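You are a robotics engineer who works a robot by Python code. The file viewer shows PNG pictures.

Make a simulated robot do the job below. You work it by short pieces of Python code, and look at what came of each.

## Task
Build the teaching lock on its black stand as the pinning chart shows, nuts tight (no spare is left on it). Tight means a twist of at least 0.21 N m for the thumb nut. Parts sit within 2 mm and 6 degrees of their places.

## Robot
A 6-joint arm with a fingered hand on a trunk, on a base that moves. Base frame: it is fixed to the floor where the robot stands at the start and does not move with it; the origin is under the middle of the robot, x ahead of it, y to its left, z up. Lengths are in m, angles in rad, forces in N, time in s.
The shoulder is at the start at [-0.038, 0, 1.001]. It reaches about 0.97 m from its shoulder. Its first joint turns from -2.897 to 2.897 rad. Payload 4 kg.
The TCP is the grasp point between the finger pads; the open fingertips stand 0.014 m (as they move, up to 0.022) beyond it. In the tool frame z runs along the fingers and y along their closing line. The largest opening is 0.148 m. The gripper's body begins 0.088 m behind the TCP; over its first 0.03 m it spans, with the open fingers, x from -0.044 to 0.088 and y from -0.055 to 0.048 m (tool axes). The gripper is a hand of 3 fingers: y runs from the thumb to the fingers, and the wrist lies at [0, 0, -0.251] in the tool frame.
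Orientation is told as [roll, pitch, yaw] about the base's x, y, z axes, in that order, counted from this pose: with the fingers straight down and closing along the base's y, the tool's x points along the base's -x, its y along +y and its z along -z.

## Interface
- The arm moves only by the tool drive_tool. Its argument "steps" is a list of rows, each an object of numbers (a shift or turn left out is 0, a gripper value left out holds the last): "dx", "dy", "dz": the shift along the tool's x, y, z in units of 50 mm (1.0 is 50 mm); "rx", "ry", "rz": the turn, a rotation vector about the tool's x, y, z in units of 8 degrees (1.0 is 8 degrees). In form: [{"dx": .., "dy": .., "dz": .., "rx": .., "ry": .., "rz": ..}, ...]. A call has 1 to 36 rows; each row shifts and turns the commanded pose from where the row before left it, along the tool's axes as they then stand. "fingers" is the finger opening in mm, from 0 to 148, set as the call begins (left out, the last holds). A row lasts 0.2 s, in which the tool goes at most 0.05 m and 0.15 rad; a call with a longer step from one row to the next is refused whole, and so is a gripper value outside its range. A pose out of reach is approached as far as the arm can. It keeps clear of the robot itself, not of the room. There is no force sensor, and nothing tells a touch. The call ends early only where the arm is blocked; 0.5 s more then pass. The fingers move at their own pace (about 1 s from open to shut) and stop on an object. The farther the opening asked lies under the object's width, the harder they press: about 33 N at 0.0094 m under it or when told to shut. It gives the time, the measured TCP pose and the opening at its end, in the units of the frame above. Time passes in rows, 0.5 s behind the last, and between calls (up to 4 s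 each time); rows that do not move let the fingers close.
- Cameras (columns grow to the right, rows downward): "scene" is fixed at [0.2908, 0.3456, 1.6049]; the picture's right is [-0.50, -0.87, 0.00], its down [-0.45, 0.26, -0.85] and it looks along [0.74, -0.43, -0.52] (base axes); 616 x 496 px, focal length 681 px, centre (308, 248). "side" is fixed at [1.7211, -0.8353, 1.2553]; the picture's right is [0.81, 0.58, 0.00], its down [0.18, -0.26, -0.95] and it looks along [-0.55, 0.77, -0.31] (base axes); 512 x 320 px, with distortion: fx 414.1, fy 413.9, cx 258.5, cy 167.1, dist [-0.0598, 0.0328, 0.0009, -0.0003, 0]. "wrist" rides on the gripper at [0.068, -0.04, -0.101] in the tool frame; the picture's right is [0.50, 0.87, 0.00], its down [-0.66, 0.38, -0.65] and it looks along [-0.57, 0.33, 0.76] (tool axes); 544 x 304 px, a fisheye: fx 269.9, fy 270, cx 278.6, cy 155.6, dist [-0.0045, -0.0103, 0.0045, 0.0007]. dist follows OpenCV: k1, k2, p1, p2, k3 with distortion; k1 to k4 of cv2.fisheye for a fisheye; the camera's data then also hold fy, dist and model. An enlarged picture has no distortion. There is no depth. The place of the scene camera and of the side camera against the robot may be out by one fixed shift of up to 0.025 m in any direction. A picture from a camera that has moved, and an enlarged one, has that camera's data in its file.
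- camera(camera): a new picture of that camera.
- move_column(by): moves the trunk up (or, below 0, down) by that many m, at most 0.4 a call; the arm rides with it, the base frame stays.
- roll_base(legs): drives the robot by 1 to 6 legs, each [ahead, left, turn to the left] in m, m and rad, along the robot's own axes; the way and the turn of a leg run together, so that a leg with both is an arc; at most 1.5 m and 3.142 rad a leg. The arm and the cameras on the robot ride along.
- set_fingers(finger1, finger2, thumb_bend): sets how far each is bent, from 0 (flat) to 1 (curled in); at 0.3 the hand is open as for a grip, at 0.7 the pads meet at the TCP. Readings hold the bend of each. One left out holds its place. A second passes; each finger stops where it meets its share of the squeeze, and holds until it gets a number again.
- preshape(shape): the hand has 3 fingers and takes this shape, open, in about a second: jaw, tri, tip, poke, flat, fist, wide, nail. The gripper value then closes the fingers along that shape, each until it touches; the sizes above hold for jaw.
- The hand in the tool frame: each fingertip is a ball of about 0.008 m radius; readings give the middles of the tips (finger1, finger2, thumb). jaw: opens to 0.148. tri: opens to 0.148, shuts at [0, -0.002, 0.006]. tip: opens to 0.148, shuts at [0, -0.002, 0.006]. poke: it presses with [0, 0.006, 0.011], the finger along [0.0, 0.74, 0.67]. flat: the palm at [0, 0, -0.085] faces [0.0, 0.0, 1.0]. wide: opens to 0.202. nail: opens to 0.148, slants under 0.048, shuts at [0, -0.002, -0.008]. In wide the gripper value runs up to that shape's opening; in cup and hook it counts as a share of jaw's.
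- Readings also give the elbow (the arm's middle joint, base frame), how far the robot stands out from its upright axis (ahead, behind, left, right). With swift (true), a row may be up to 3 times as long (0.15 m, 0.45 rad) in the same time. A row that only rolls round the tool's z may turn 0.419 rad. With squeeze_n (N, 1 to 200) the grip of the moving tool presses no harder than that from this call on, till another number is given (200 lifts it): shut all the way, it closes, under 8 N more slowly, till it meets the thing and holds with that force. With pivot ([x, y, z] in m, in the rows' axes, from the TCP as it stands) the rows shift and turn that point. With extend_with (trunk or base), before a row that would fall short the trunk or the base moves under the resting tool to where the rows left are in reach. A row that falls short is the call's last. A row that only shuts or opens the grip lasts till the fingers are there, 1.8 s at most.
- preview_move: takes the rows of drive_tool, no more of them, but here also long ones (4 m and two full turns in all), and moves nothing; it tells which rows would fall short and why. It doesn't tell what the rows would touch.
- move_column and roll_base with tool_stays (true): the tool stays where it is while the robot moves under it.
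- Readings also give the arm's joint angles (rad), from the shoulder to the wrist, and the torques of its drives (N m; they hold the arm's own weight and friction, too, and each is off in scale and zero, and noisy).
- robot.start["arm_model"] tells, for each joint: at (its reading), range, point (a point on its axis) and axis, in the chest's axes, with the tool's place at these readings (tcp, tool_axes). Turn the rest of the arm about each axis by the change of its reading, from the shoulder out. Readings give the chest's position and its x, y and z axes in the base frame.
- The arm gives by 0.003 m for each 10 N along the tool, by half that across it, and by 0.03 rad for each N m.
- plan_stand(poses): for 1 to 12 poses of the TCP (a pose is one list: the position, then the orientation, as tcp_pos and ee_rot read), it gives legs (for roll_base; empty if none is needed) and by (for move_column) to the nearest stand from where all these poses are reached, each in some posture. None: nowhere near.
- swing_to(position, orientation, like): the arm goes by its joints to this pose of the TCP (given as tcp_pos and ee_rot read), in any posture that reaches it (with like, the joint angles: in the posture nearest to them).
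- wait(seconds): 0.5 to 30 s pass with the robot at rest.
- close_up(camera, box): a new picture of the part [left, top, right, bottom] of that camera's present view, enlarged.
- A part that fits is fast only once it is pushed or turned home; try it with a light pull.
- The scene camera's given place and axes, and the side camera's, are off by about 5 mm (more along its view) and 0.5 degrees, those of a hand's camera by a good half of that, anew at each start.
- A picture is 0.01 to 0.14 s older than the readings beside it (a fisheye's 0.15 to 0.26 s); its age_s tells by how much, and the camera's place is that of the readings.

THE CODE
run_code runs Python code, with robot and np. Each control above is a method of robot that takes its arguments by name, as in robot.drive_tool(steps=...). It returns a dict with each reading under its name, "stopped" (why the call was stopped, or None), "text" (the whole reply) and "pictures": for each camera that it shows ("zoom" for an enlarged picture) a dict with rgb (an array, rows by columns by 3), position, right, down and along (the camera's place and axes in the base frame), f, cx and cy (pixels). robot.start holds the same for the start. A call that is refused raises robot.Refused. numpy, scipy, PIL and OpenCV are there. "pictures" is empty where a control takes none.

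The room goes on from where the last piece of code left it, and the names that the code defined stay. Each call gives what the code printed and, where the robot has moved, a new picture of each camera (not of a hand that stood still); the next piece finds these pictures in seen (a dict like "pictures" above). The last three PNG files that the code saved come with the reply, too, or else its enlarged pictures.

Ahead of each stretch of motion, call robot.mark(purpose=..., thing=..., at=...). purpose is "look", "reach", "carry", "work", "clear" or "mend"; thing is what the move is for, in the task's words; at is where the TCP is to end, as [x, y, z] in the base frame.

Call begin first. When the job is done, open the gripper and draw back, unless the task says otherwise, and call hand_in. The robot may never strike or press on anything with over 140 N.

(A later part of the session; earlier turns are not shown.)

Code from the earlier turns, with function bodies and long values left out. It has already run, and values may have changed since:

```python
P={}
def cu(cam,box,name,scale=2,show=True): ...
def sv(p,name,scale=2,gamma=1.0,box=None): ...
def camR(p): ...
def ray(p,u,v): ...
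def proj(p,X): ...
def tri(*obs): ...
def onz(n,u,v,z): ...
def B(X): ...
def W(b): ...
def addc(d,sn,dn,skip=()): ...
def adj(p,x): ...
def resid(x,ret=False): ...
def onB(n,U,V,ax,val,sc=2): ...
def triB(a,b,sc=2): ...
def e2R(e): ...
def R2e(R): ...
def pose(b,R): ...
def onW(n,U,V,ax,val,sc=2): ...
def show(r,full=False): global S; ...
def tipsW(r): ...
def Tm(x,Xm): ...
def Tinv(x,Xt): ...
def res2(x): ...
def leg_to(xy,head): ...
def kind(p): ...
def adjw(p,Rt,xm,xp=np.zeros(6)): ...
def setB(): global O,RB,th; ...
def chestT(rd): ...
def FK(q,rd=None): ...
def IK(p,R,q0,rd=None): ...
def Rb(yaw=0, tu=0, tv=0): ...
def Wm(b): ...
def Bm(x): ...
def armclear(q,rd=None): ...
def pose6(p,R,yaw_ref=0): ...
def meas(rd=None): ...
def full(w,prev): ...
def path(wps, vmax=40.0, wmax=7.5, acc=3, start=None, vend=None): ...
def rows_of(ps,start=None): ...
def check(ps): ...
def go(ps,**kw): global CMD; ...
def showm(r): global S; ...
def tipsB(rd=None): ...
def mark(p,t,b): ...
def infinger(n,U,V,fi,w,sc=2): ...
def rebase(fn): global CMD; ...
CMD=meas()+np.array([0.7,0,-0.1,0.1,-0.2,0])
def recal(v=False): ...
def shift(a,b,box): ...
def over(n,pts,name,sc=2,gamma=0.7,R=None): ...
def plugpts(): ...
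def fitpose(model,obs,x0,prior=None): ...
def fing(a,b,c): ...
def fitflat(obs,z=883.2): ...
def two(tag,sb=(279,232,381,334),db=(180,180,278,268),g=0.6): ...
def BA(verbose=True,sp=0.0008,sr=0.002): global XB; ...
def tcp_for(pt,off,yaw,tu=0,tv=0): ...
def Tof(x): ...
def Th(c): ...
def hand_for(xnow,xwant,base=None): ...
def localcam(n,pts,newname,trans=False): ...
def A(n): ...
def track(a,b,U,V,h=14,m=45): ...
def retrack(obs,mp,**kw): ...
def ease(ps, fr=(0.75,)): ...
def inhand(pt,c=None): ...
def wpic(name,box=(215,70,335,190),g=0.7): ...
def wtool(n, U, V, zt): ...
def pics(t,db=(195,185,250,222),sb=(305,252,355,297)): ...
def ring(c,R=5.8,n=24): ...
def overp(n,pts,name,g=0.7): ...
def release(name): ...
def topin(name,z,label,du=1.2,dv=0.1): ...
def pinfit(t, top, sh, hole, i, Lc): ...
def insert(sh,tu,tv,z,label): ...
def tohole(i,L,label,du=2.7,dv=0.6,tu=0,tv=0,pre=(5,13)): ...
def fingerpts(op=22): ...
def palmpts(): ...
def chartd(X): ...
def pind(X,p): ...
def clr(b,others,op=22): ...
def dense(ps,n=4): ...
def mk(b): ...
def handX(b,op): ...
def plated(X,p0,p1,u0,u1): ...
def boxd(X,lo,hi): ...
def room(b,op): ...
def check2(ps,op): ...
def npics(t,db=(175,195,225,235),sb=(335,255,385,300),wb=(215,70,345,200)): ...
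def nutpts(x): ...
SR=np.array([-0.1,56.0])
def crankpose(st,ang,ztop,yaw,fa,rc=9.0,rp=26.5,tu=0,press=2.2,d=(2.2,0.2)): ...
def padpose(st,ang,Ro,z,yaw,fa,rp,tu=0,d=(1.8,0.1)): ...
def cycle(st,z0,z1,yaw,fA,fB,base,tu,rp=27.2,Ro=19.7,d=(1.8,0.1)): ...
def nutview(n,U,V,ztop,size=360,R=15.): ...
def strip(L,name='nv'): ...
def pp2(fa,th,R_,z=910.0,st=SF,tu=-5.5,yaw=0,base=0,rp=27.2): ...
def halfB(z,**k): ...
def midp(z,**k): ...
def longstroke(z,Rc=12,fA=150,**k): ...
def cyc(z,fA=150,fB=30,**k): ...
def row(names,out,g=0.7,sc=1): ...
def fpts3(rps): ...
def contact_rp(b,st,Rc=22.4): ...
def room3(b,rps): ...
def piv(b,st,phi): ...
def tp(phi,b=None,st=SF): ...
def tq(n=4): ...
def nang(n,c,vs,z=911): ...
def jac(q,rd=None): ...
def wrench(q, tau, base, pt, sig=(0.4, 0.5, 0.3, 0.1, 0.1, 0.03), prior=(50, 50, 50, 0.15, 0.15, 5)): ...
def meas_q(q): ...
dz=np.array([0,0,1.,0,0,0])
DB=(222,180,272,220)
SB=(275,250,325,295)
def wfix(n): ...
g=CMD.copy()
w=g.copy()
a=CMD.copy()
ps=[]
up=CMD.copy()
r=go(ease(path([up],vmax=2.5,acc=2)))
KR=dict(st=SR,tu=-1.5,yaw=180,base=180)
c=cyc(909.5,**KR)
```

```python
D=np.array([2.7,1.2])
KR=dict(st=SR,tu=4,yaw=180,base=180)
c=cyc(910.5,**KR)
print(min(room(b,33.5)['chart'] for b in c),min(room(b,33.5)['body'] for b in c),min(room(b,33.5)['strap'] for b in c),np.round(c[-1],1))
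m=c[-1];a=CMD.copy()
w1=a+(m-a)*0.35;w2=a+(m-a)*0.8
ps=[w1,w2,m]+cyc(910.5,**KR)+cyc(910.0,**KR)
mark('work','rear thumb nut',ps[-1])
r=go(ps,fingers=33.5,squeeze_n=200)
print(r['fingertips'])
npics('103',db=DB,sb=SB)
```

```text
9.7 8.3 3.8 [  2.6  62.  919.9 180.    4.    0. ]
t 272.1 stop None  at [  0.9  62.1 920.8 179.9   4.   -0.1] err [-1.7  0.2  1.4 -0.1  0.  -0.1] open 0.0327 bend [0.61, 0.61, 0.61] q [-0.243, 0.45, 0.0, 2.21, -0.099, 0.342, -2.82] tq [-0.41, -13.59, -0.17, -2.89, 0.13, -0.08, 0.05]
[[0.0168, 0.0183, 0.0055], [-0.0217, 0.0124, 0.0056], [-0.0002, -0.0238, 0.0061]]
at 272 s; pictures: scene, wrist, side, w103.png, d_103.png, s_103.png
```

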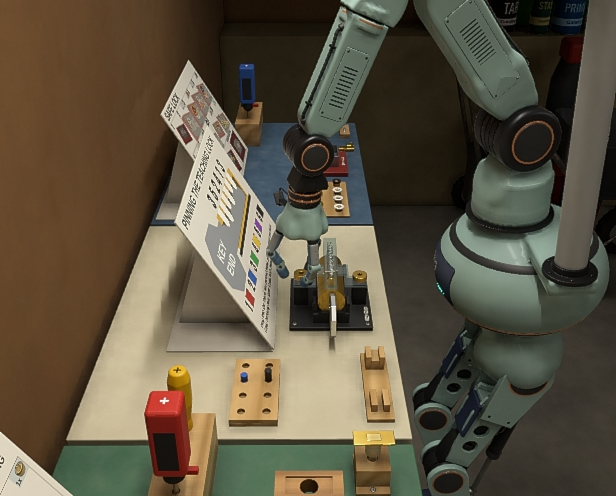

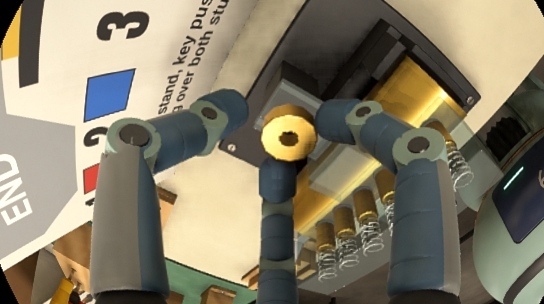

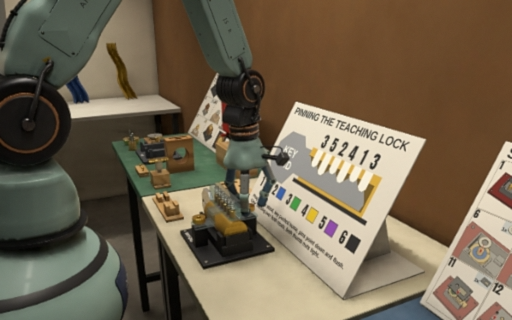

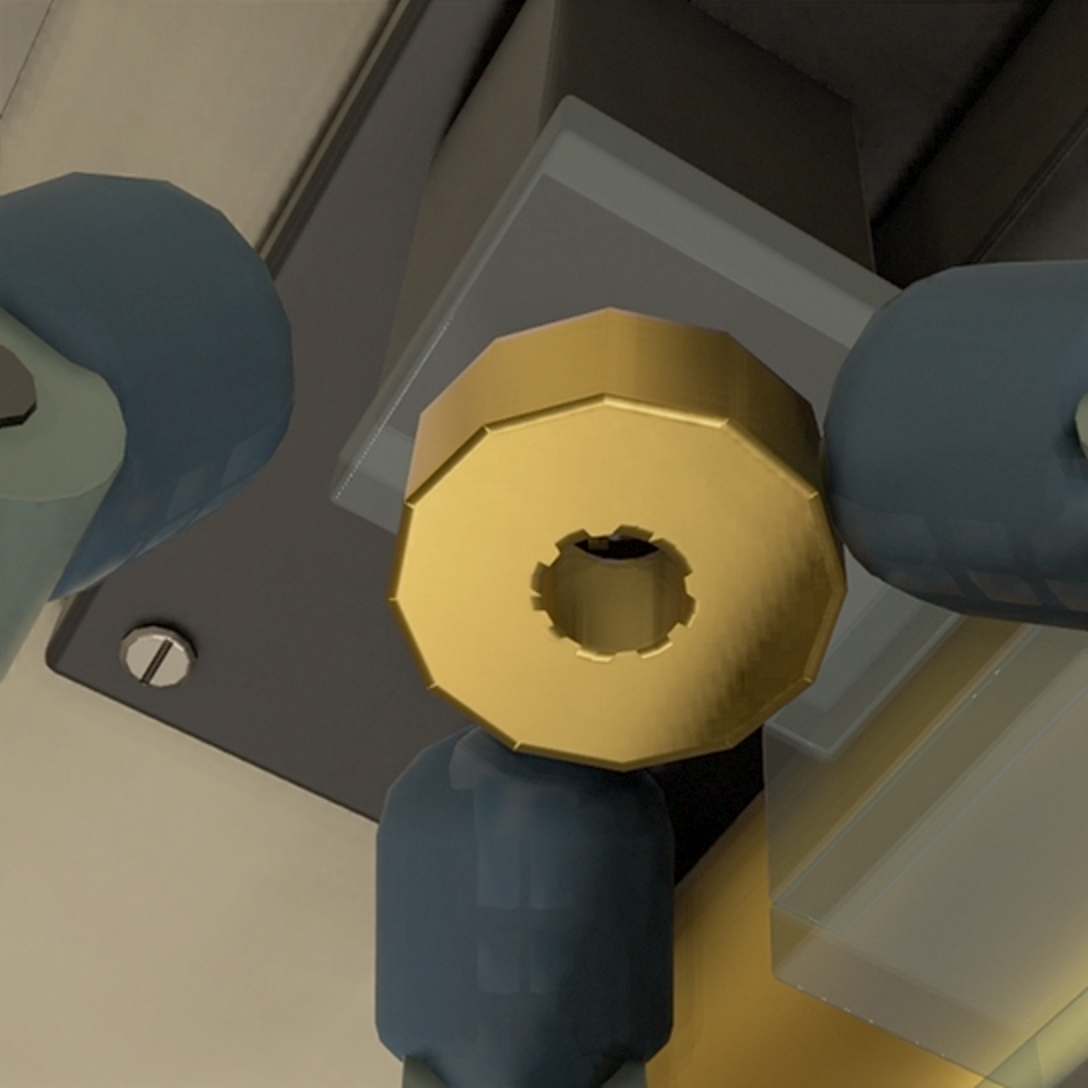

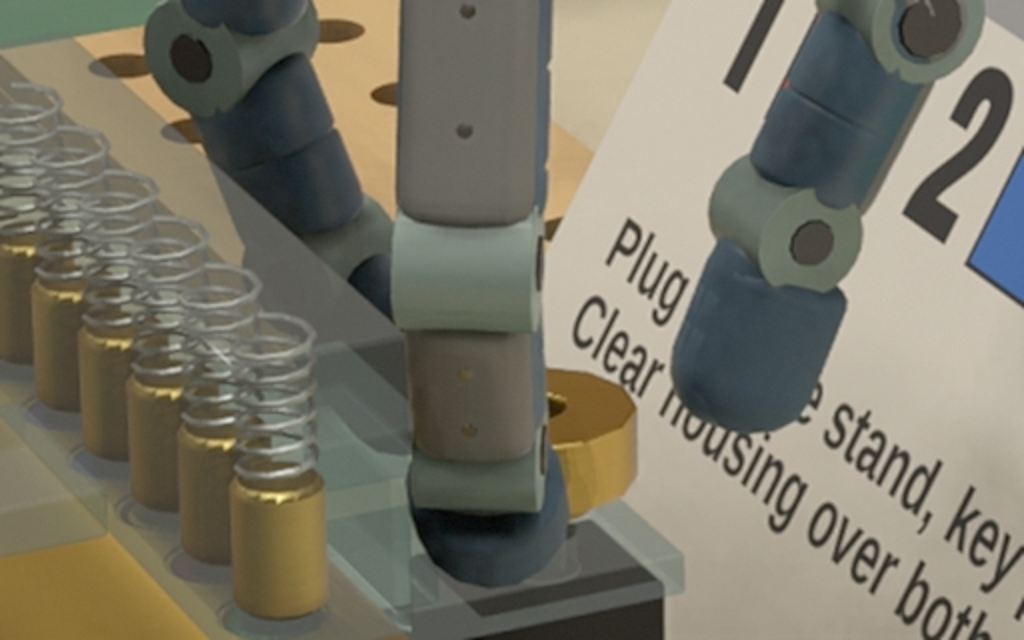

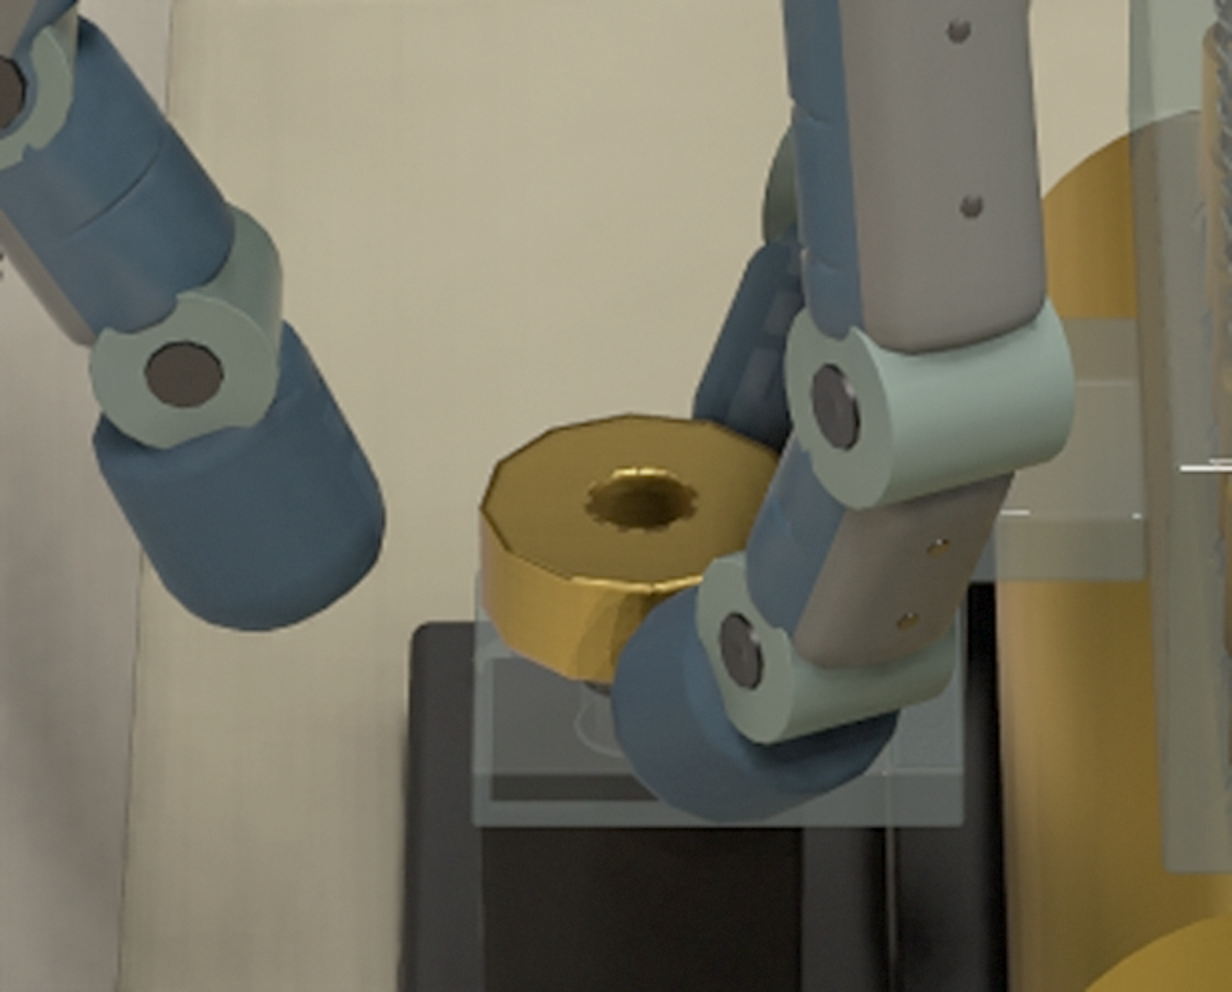

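```python
print(onB('s_103',641,498,0,-0.1))
for i,(z1,z2) in enumerate(((909.6,909.2),(908.8,908.4),(908.0,907.6))):
    r=go(cyc(z1,**KR)+cyc(z2,**KR))
    print(r['fingertips'])
    cu('scene',list(SB),'s_104_%d'%i,show=False)
    if r['stopped'] or np.abs(meas()[:3]-CMD[:3]).max()>5: break
row(['s_104_%d'%k for k in range(i+1)],'cmp_s')
wpic('w104',box=(215,70,345,200))
cu('side',list(DB),'d_104',show=False);sv(P['d_104'],'d_104',2,0.7)
```

```text
[ -0.1  55.9 915. ]
t 279.0 stop None  at [  1.4  62.2 917.6 179.9   4.1   0.1] err [-1.2  0.2 -1.  -0.1  0.1  0.1] open 0.0332 bend [0.62, 0.61, 0.61] q [-0.244, 0.454, 0.0, 2.211, -0.101, 0.337, -2.819] tq [-0.49, -13.57, -0.13, -2.53, 0.02, -0.21, 0.09]
[[0.0157, 0.0184, 0.0048], [-0.0217, 0.0124, 0.0056], [-0.0002, -0.0238, 0.0061]]
t 285.9 stop None  at [  1.2  61.8 916.8 179.9   4.   -0.1] err [-1.4 -0.1 -1.  -0.1  0.  -0.1] open 0.0338 bend [0.62, 0.61, 0.61] q [-0.243, 0.457, 0.0, 2.211, -0.101, 0.335, -2.82] tq [-1.46, -14.3, -0.07, -2.68, 0.0, -0.13, 0.14]
[[0.0157, 0.0184, 0.0048], [-0.0213, 0.013, 0.0059], [-0.0002, -0.0238, 0.0061]]
t 292.8 stop None  at [  1.2  62.8 916.2 179.9   4.   -0.1] err [-1.4  0.8 -0.8 -0.1  0.  -0.1] open 0.0332 bend [0.61, 0.61, 0.61] q [-0.243, 0.459, 0.0, 2.211, -0.103, 0.333, -2.817] tq [-0.01, -13.89, 0.06, -2.37, 0.07, -0.29, 0.08]
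[[0.017, 0.0183, 0.0063], [-0.021, 0.0114, 0.0059], [-0.0002, -0.0238, 0.0061]]
(1848, 496)
at 293 s; pictures: scene, wrist, side, cmp_s.png, w104.png, d_104.png
```

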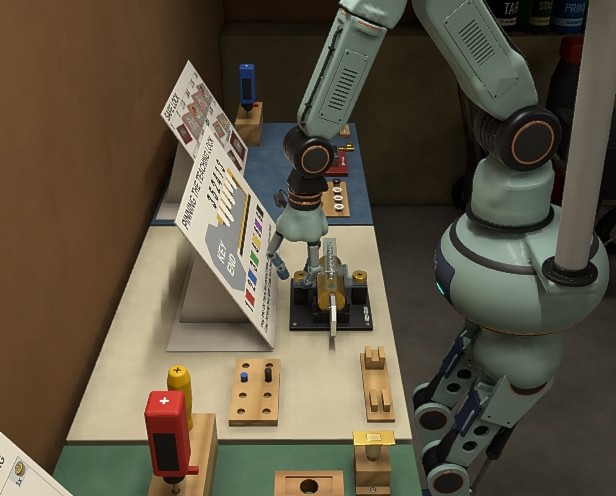

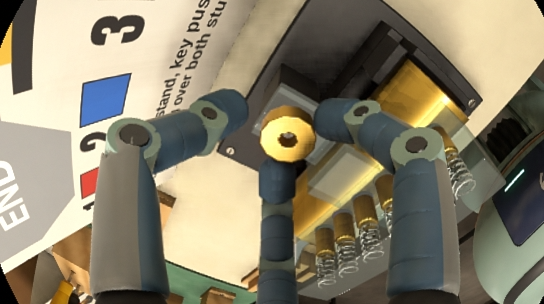

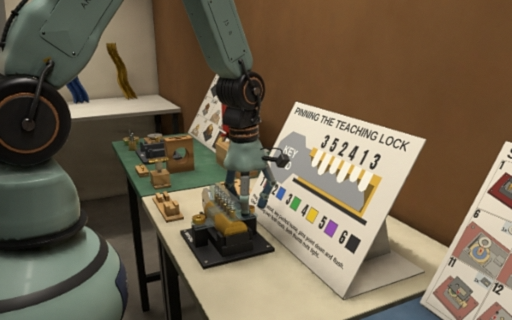

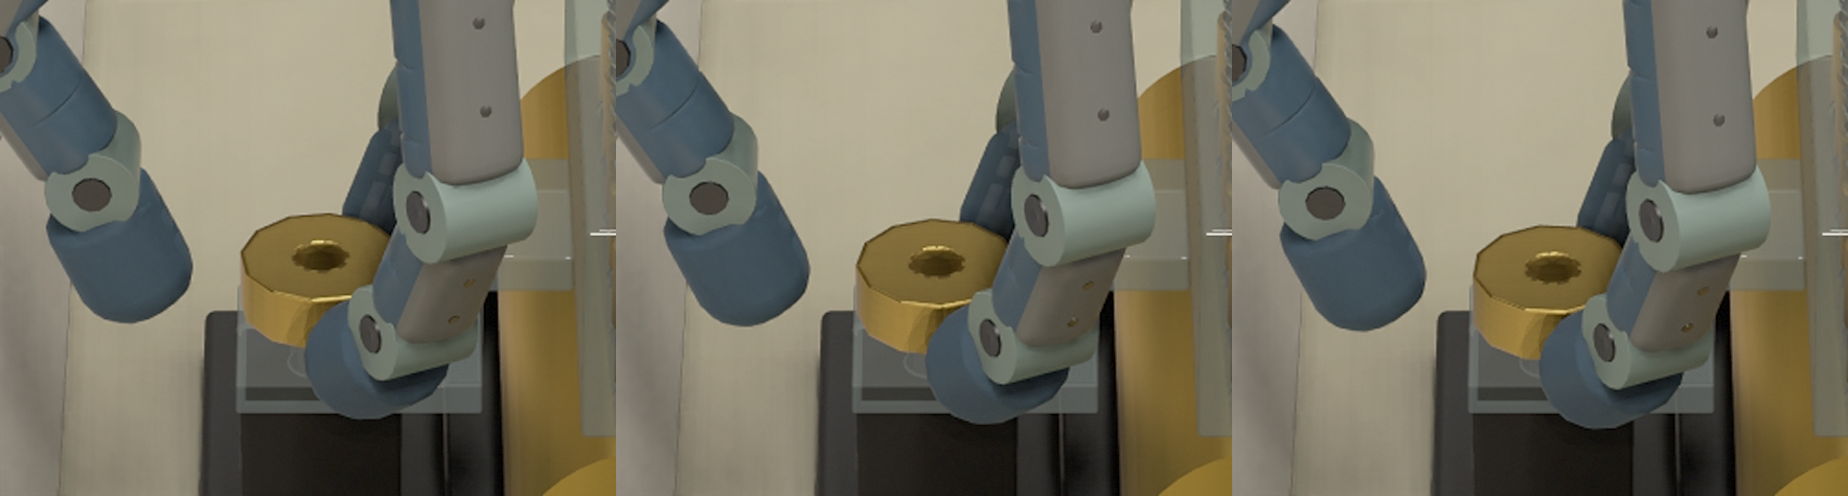

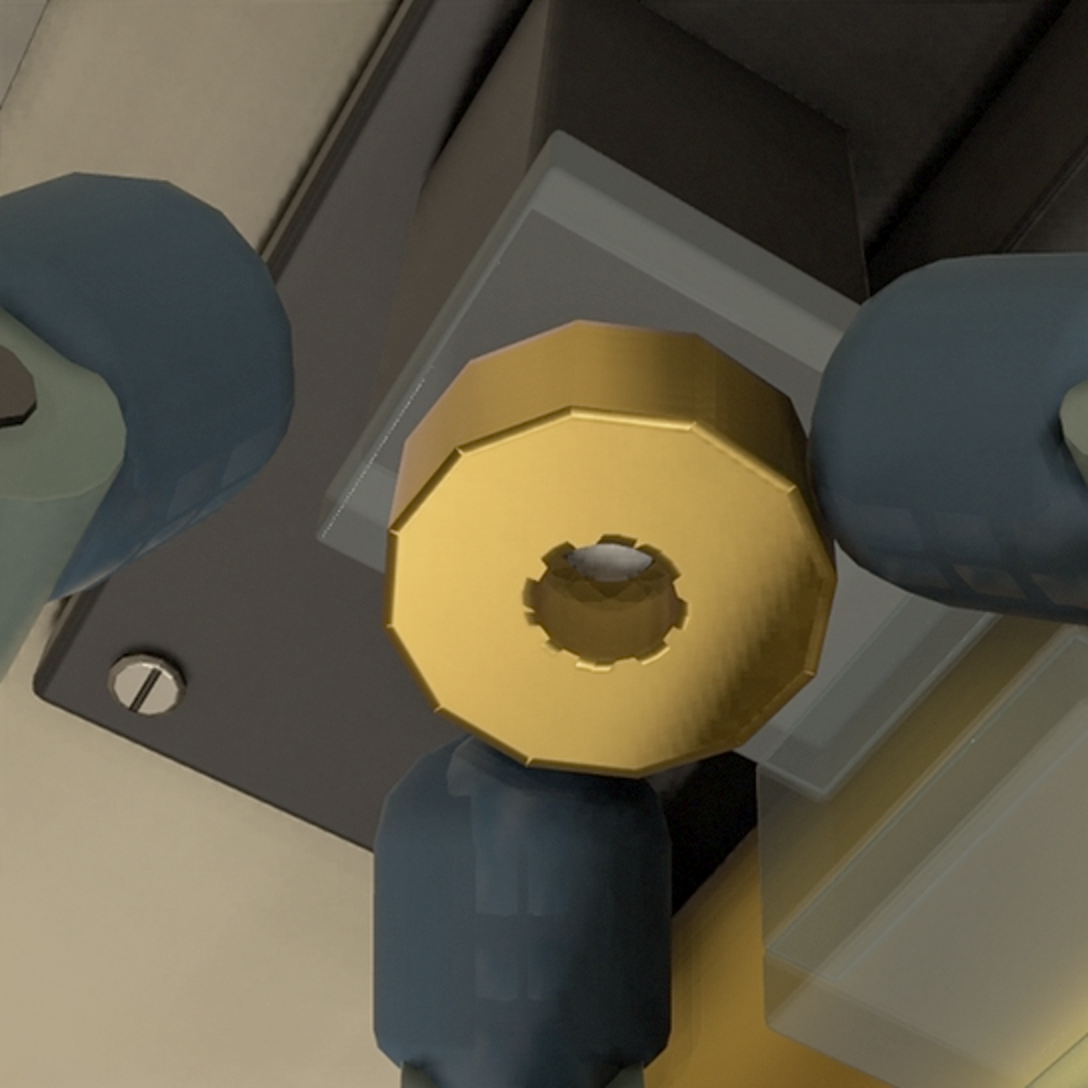

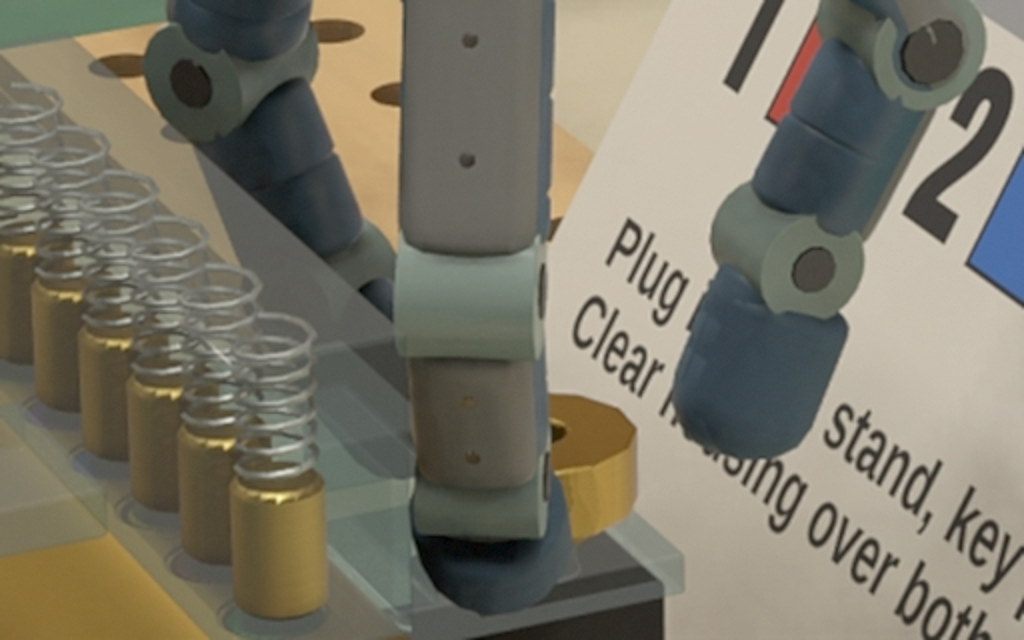

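```python
r=go(ease(cyc(907.3,**KR)))
print(r['fingertips'])
npics('105',db=DB,sb=SB)
row(['s_104_2','s_105'],'cmp_s',sc=1)
```

```text
t 296.7 stop None  at [  2.5  61.7 913.5 179.9   4.1  -0.1] err [-0.1 -0.3 -3.2 -0.1  0.1 -0.1] open 0.0343 bend [0.59, 0.61, 0.61] q [-0.241, 0.461, 0.0, 2.21, -0.103, 0.332, -2.82] tq [-0.76, -13.2, 0.04, -1.75, 0.05, 0.33, 0.18]
[[0.0195, 0.0216, 0.0056], [-0.0217, 0.0137, 0.0054], [-0.0002, -0.0238, 0.0061]]
(1232, 496)
at 297 s; pictures: scene, wrist, side, d_105.png, s_105.png, cmp_s.png
```

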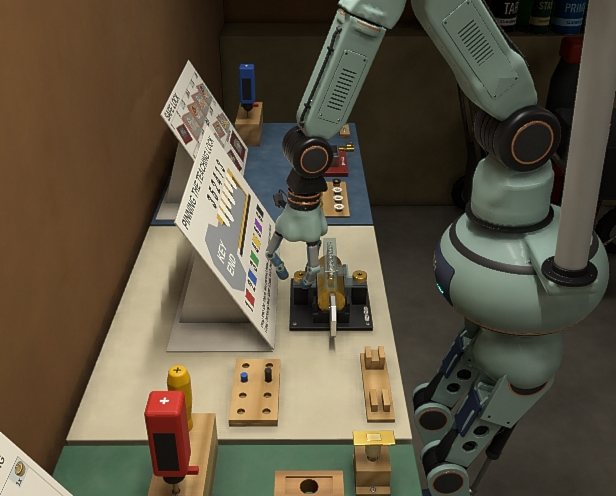

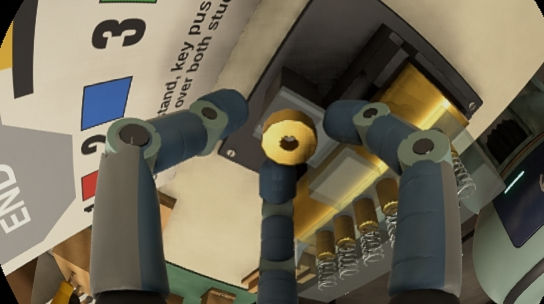

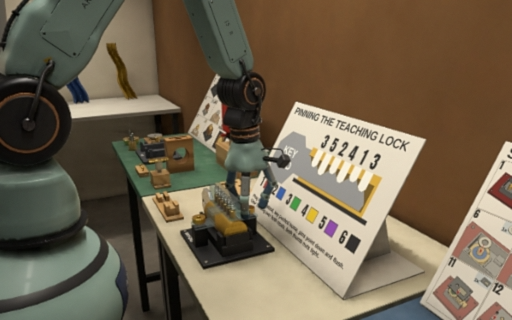

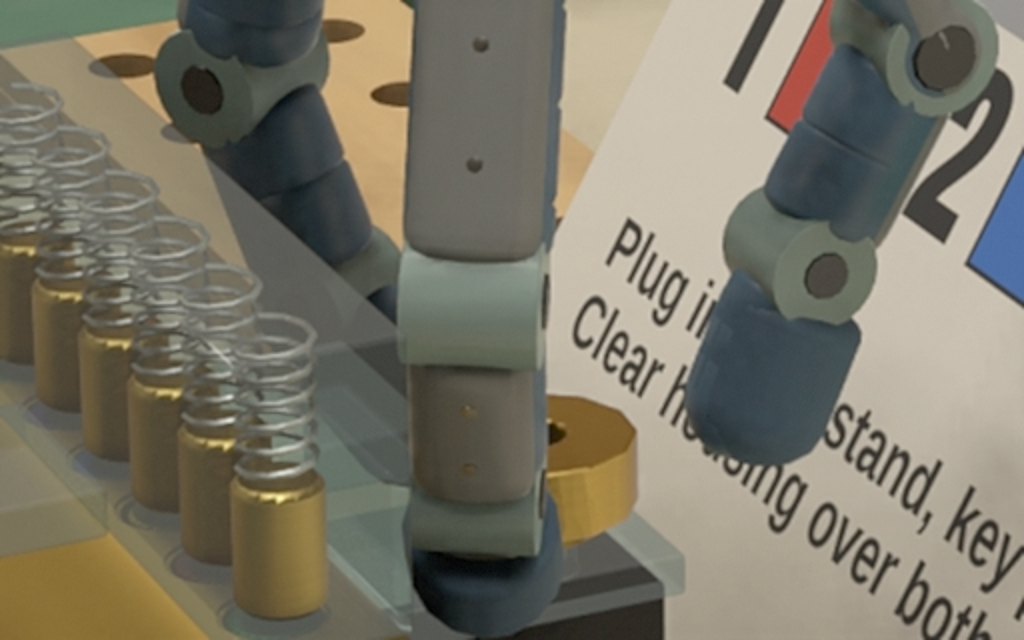

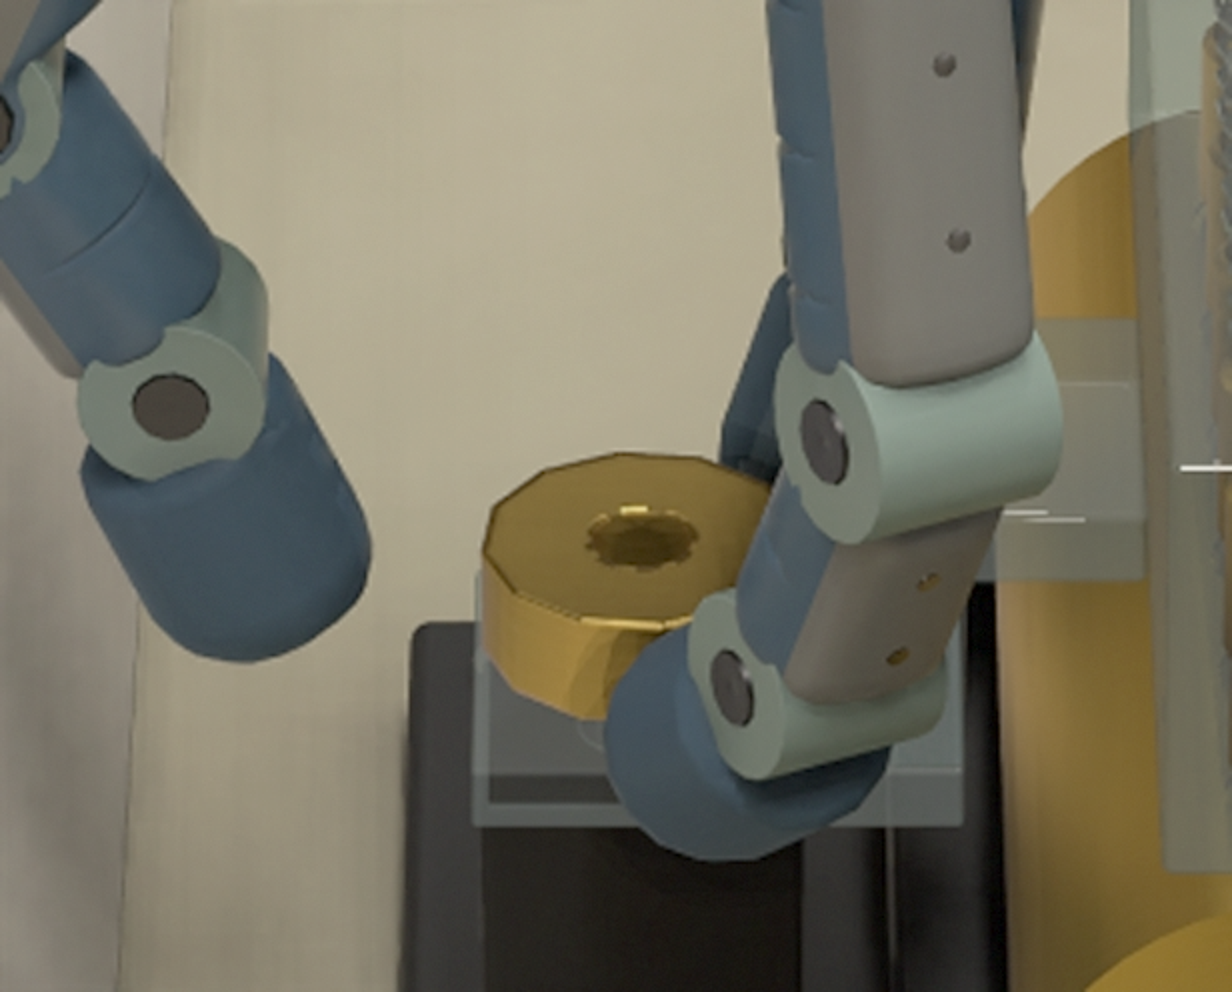

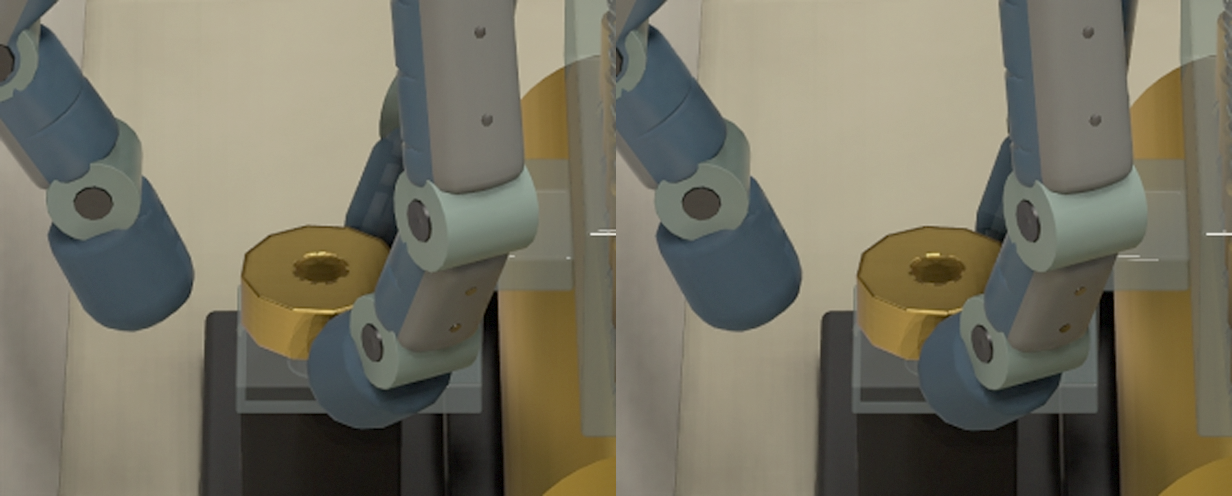

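```python
print(onB('s_105',642,538,0,-0.1))
DT=np.array([2.8,1.7,0,0,0,0])
b0=tcp_for([SR[0]-0.5,SR[1]+3.3,905.8],[0,0,8.1],180,0,0)
def tr(phi): return piv(b0,SR,phi)+DT
q=np.array(S['joint angles'])
for phi in (5,0,-14):
    bb=tr(phi);q,er=IK(Wm(bb[:3]),Rb(*bb[3:]),q);print(np.round(bb,1),np.round(q,2),room3(bb-DT,[27,27,27]),room3(bb-DT,[22,22,20]))
mark('work','rear thumb nut',tr(-14))
r=go(ease(path([tr(5)],vmax=3,wmax=2.5,acc=2)))
print(r['fingertips'])
wpic('w106',box=(215,70,345,200))
```

```text
[ -0.1  55.9 910.9]
[  1.9  60.9 913.9 185.    0.    0. ] [-0.23  0.49  0.    2.16 -0.04  0.42 -2.98] {'chart': 31.6, 'body': 4.2, 'strap': 3.3, 'low': 895.5} {'chart': 35.6, 'body': 6.4, 'strap': 2.9, 'low': 896.1}
[  2.2  61.  913.9 180.    0.    0. ] [-0.23  0.49  0.    2.16 -0.04  0.42 -2.89] {'chart': 31.4, 'body': 8.3, 'strap': 4.8, 'low': 895.5} {'chart': 35.4, 'body': 10.2, 'strap': 4.4, 'low': 896.1}
[  3.   61.  913.9 166.    0.    0. ] [-0.23  0.49  0.    2.16 -0.04  0.42 -2.65] {'chart': 32.8, 'body': -2.4, 'strap': -1.8, 'low': 895.5} {'chart': 36.6, 'body': 0.2, 'strap': -2.1, 'low': 896.1}
t 297.8 stop None  at [ -0.3  60.  913.6 184.8  -0.    0.2] err [-2.3 -0.9 -0.3 -0.2 -0.   0.2] open 0.0335 bend [0.61, 0.61, 0.61] q [-0.232, 0.487, 0.0, 2.159, -0.035, 0.422, -2.976] tq [0.32, -13.89, -0.11, -2.66, -0.02, -0.02, 0.01]
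[[0.0224, 0.0118, 0.0057], [-0.0217, 0.0137, 0.0054], [-0.0002, -0.0238, 0.0061]]
at 298 s; pictures: scene, wrist, side, w106.png
```

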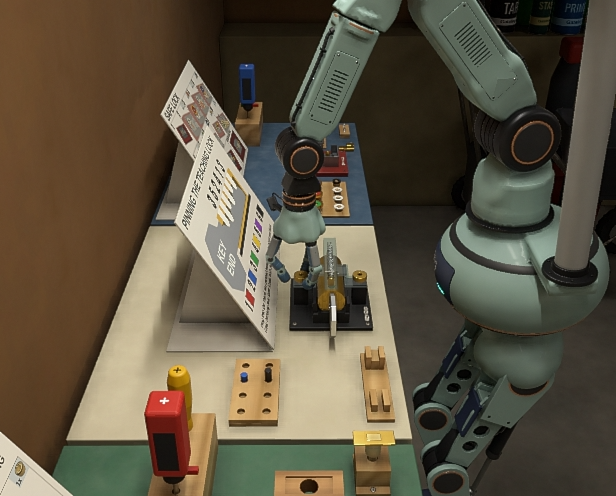

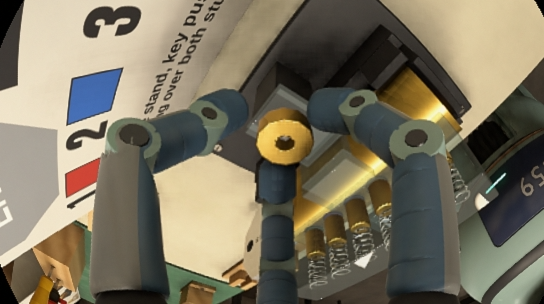

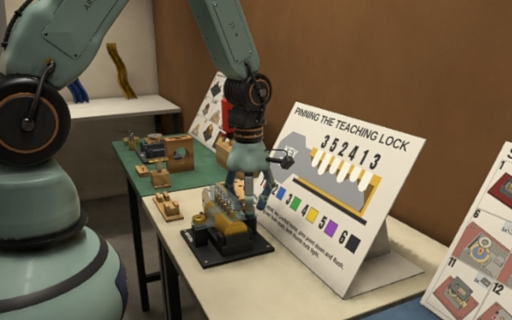

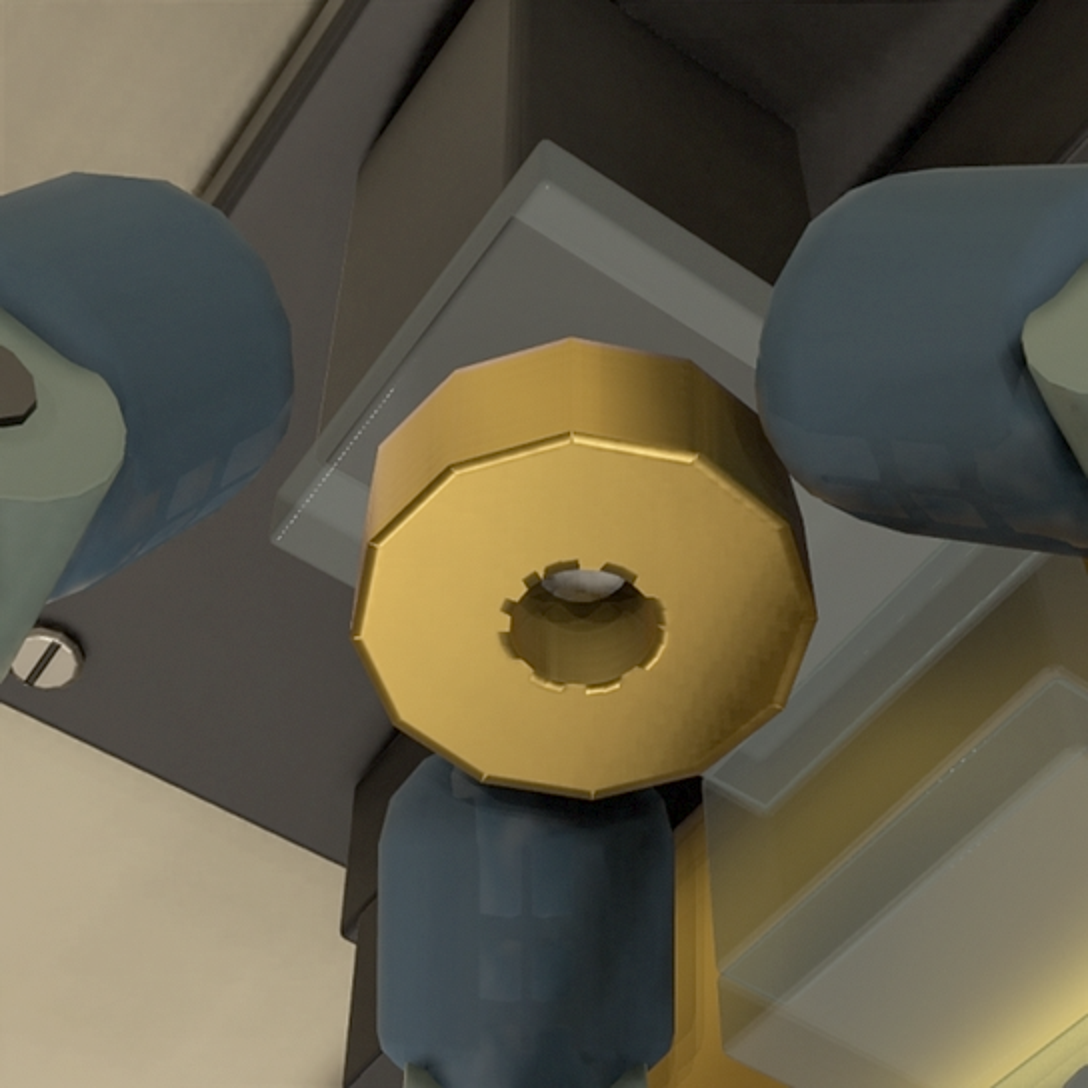

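```python
nang('w106',(585,627),[(572,433),(698,455),(787,526),(816,618),(783,710),(702,776),(592,798),(482,783),(394,724),(353,638),(370,544),(450,466)],z=910.9)
mark('work','rear thumb nut',tr(-12))
r=go([CMD.copy()],fingers=0,squeeze_n=30)
print(r['fingertips'])
r=go([tr(p)-dz*k for p,k in ((3,0.3),(-3,0.7),(-9,1),(-12,1))])
print(r['fingertips'])
for i in range(5):
    r=robot.wait(seconds=0.5);showm(r);print(r['fingertips'])
    if r['joint torques'][-1]>0.45: break
wpic('w107',box=(215,70,345,200))
cu('scene',[270,225,350,290],'s_107',show=False);sv(P['s_107'],'s_107',2,0.7)
cu('side',list(DB),'d_107',show=False);sv(P['d_107'],'d_107',2,0.7)
```

```text
w106 [ -1.4  55.6 910.9] [  39.    8.  -22.  -52.  -83. -113. -142. -172.  158.  129.   99.   69.] [9.1 8.4 7.7 7.6 7.  7.4 7.8 8.5 8.3 8.6 9.1 9. ]
t 299.3 stop None  at [ -0.1  61.1 912.2 184.8  -0.1   0.1] err [-2.   0.1 -1.7 -0.2 -0.1  0.1] open 0.0211 bend [0.62, 0.65, 0.66] q [-0.234, 0.49, 0.0, 2.155, -0.035, 0.426, -2.974] tq [0.02, -13.87, -0.22, -1.81, -0.11, 0.94, 0.14]
[[0.0195, 0.0098, 0.0063], [-0.018, 0.0049, 0.0056], [-0.0007, -0.013, 0.0048]]
t 300.6 stop None  at [ -0.6  65.  911.6 168.2  -0.1  -0.1] err [-3.5  4.  -1.3  0.2 -0.1 -0.1] open 0.0203 bend [0.63, 0.66, 0.66] q [-0.236, 0.496, 0.0, 2.145, -0.049, 0.431, -2.672] tq [1.75, -12.87, 0.1, 0.59, 0.1, 3.48, 0.29]
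[[0.0224, 0.0019, 0.0049], [-0.0171, 0.0033, 0.0045], [0.0002, -0.0107, 0.0032]]
t 301.1 stop None  at [ -0.8  64.5 910.4 168.2  -0.1   0.1] err [-3.7  3.5 -2.5  0.2 -0.1  0.1] open 0.0197 bend [0.65, 0.67, 0.67] q [-0.234, 0.497, 0.0, 2.143, -0.04, 0.429, -2.679] tq [2.2, -13.27, 0.01, 1.6, -0.23, 4.01, 0.03]
[[0.0215, -0.0012, 0.0055], [-0.0161, 0.0025, 0.0042], [-0.0003, -0.0103, 0.0029]]
t 301.6 stop None  at [ -0.8  64.5 910.4 168.1  -0.1   0. ] err [-3.7  3.5 -2.5  0.1 -0.1  0. ] open 0.0197 bend [0.65, 0.67, 0.67] q [-0.234, 0.497, 0.0, 2.145, -0.038, 0.429, -2.679] tq [1.66, -13.1, -0.07, 1.49, -0.22, 4.15, 0.1]
[[0.0219, -0.0025, 0.0046], [-0.0161, 0.0025, 0.0042], [-0.0003, -0.0103, 0.0029]]
t 302.1 stop None  at [ -0.8  64.5 910.4 168.1  -0.1   0. ] err [-3.7  3.5 -2.5  0.1 -0.1  0. ] open 0.0197 bend [0.65, 0.67, 0.67] q [-0.234, 0.497, 0.0, 2.145, -0.038, 0.429, -2.679] tq [1.64, -13.29, -0.14, 1.44, -0.26, 4.15, 0.09]
[[0.0219, -0.0025, 0.0046], [-0.0161, 0.0025, 0.0042], [-0.0003, -0.0103, 0.0029]]
t 302.6 stop None  at [ -0.8  64.5 910.4 168.1  -0.1   0. ] err [-3.7  3.5 -2.5  0.1 -0.1  0. ] open 0.0197 bend [0.65, 0.67, 0.67] q [-0.234, 0.497, 0.0, 2.145, -0.038, 0.429, -2.679] tq [1.53, -13.3, -0.03, 1.4, -0.29, 4.13, 0.08]
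[[0.0219, -0.0025, 0.0046], [-0.0161, 0.0025, 0.0042], [-0.0003, -0.0103, 0.0029]]
t 303.2 stop None  at [ -0.8  64.5 910.4 168.1  -0.1   0. ] err [-3.7  3.5 -2.5  0.1 -0.1  0. ] open 0.0197 bend [0.65, 0.67, 0.67] q [-0.234, 0.497, 0.0, 2.145, -0.038, 0.429, -2.679] tq [1.59, -13.24, -0.04, 1.43, -0.24, 4.15, 0.08]
[[0.0219, -0.0025, 0.0046], [-0.0161, 0.0025, 0.0042], [-0.0003, -0.0103, 0.0029]]
at 303 s; pictures: scene, wrist, side, w107.png, s_107.png, d_107.png
```

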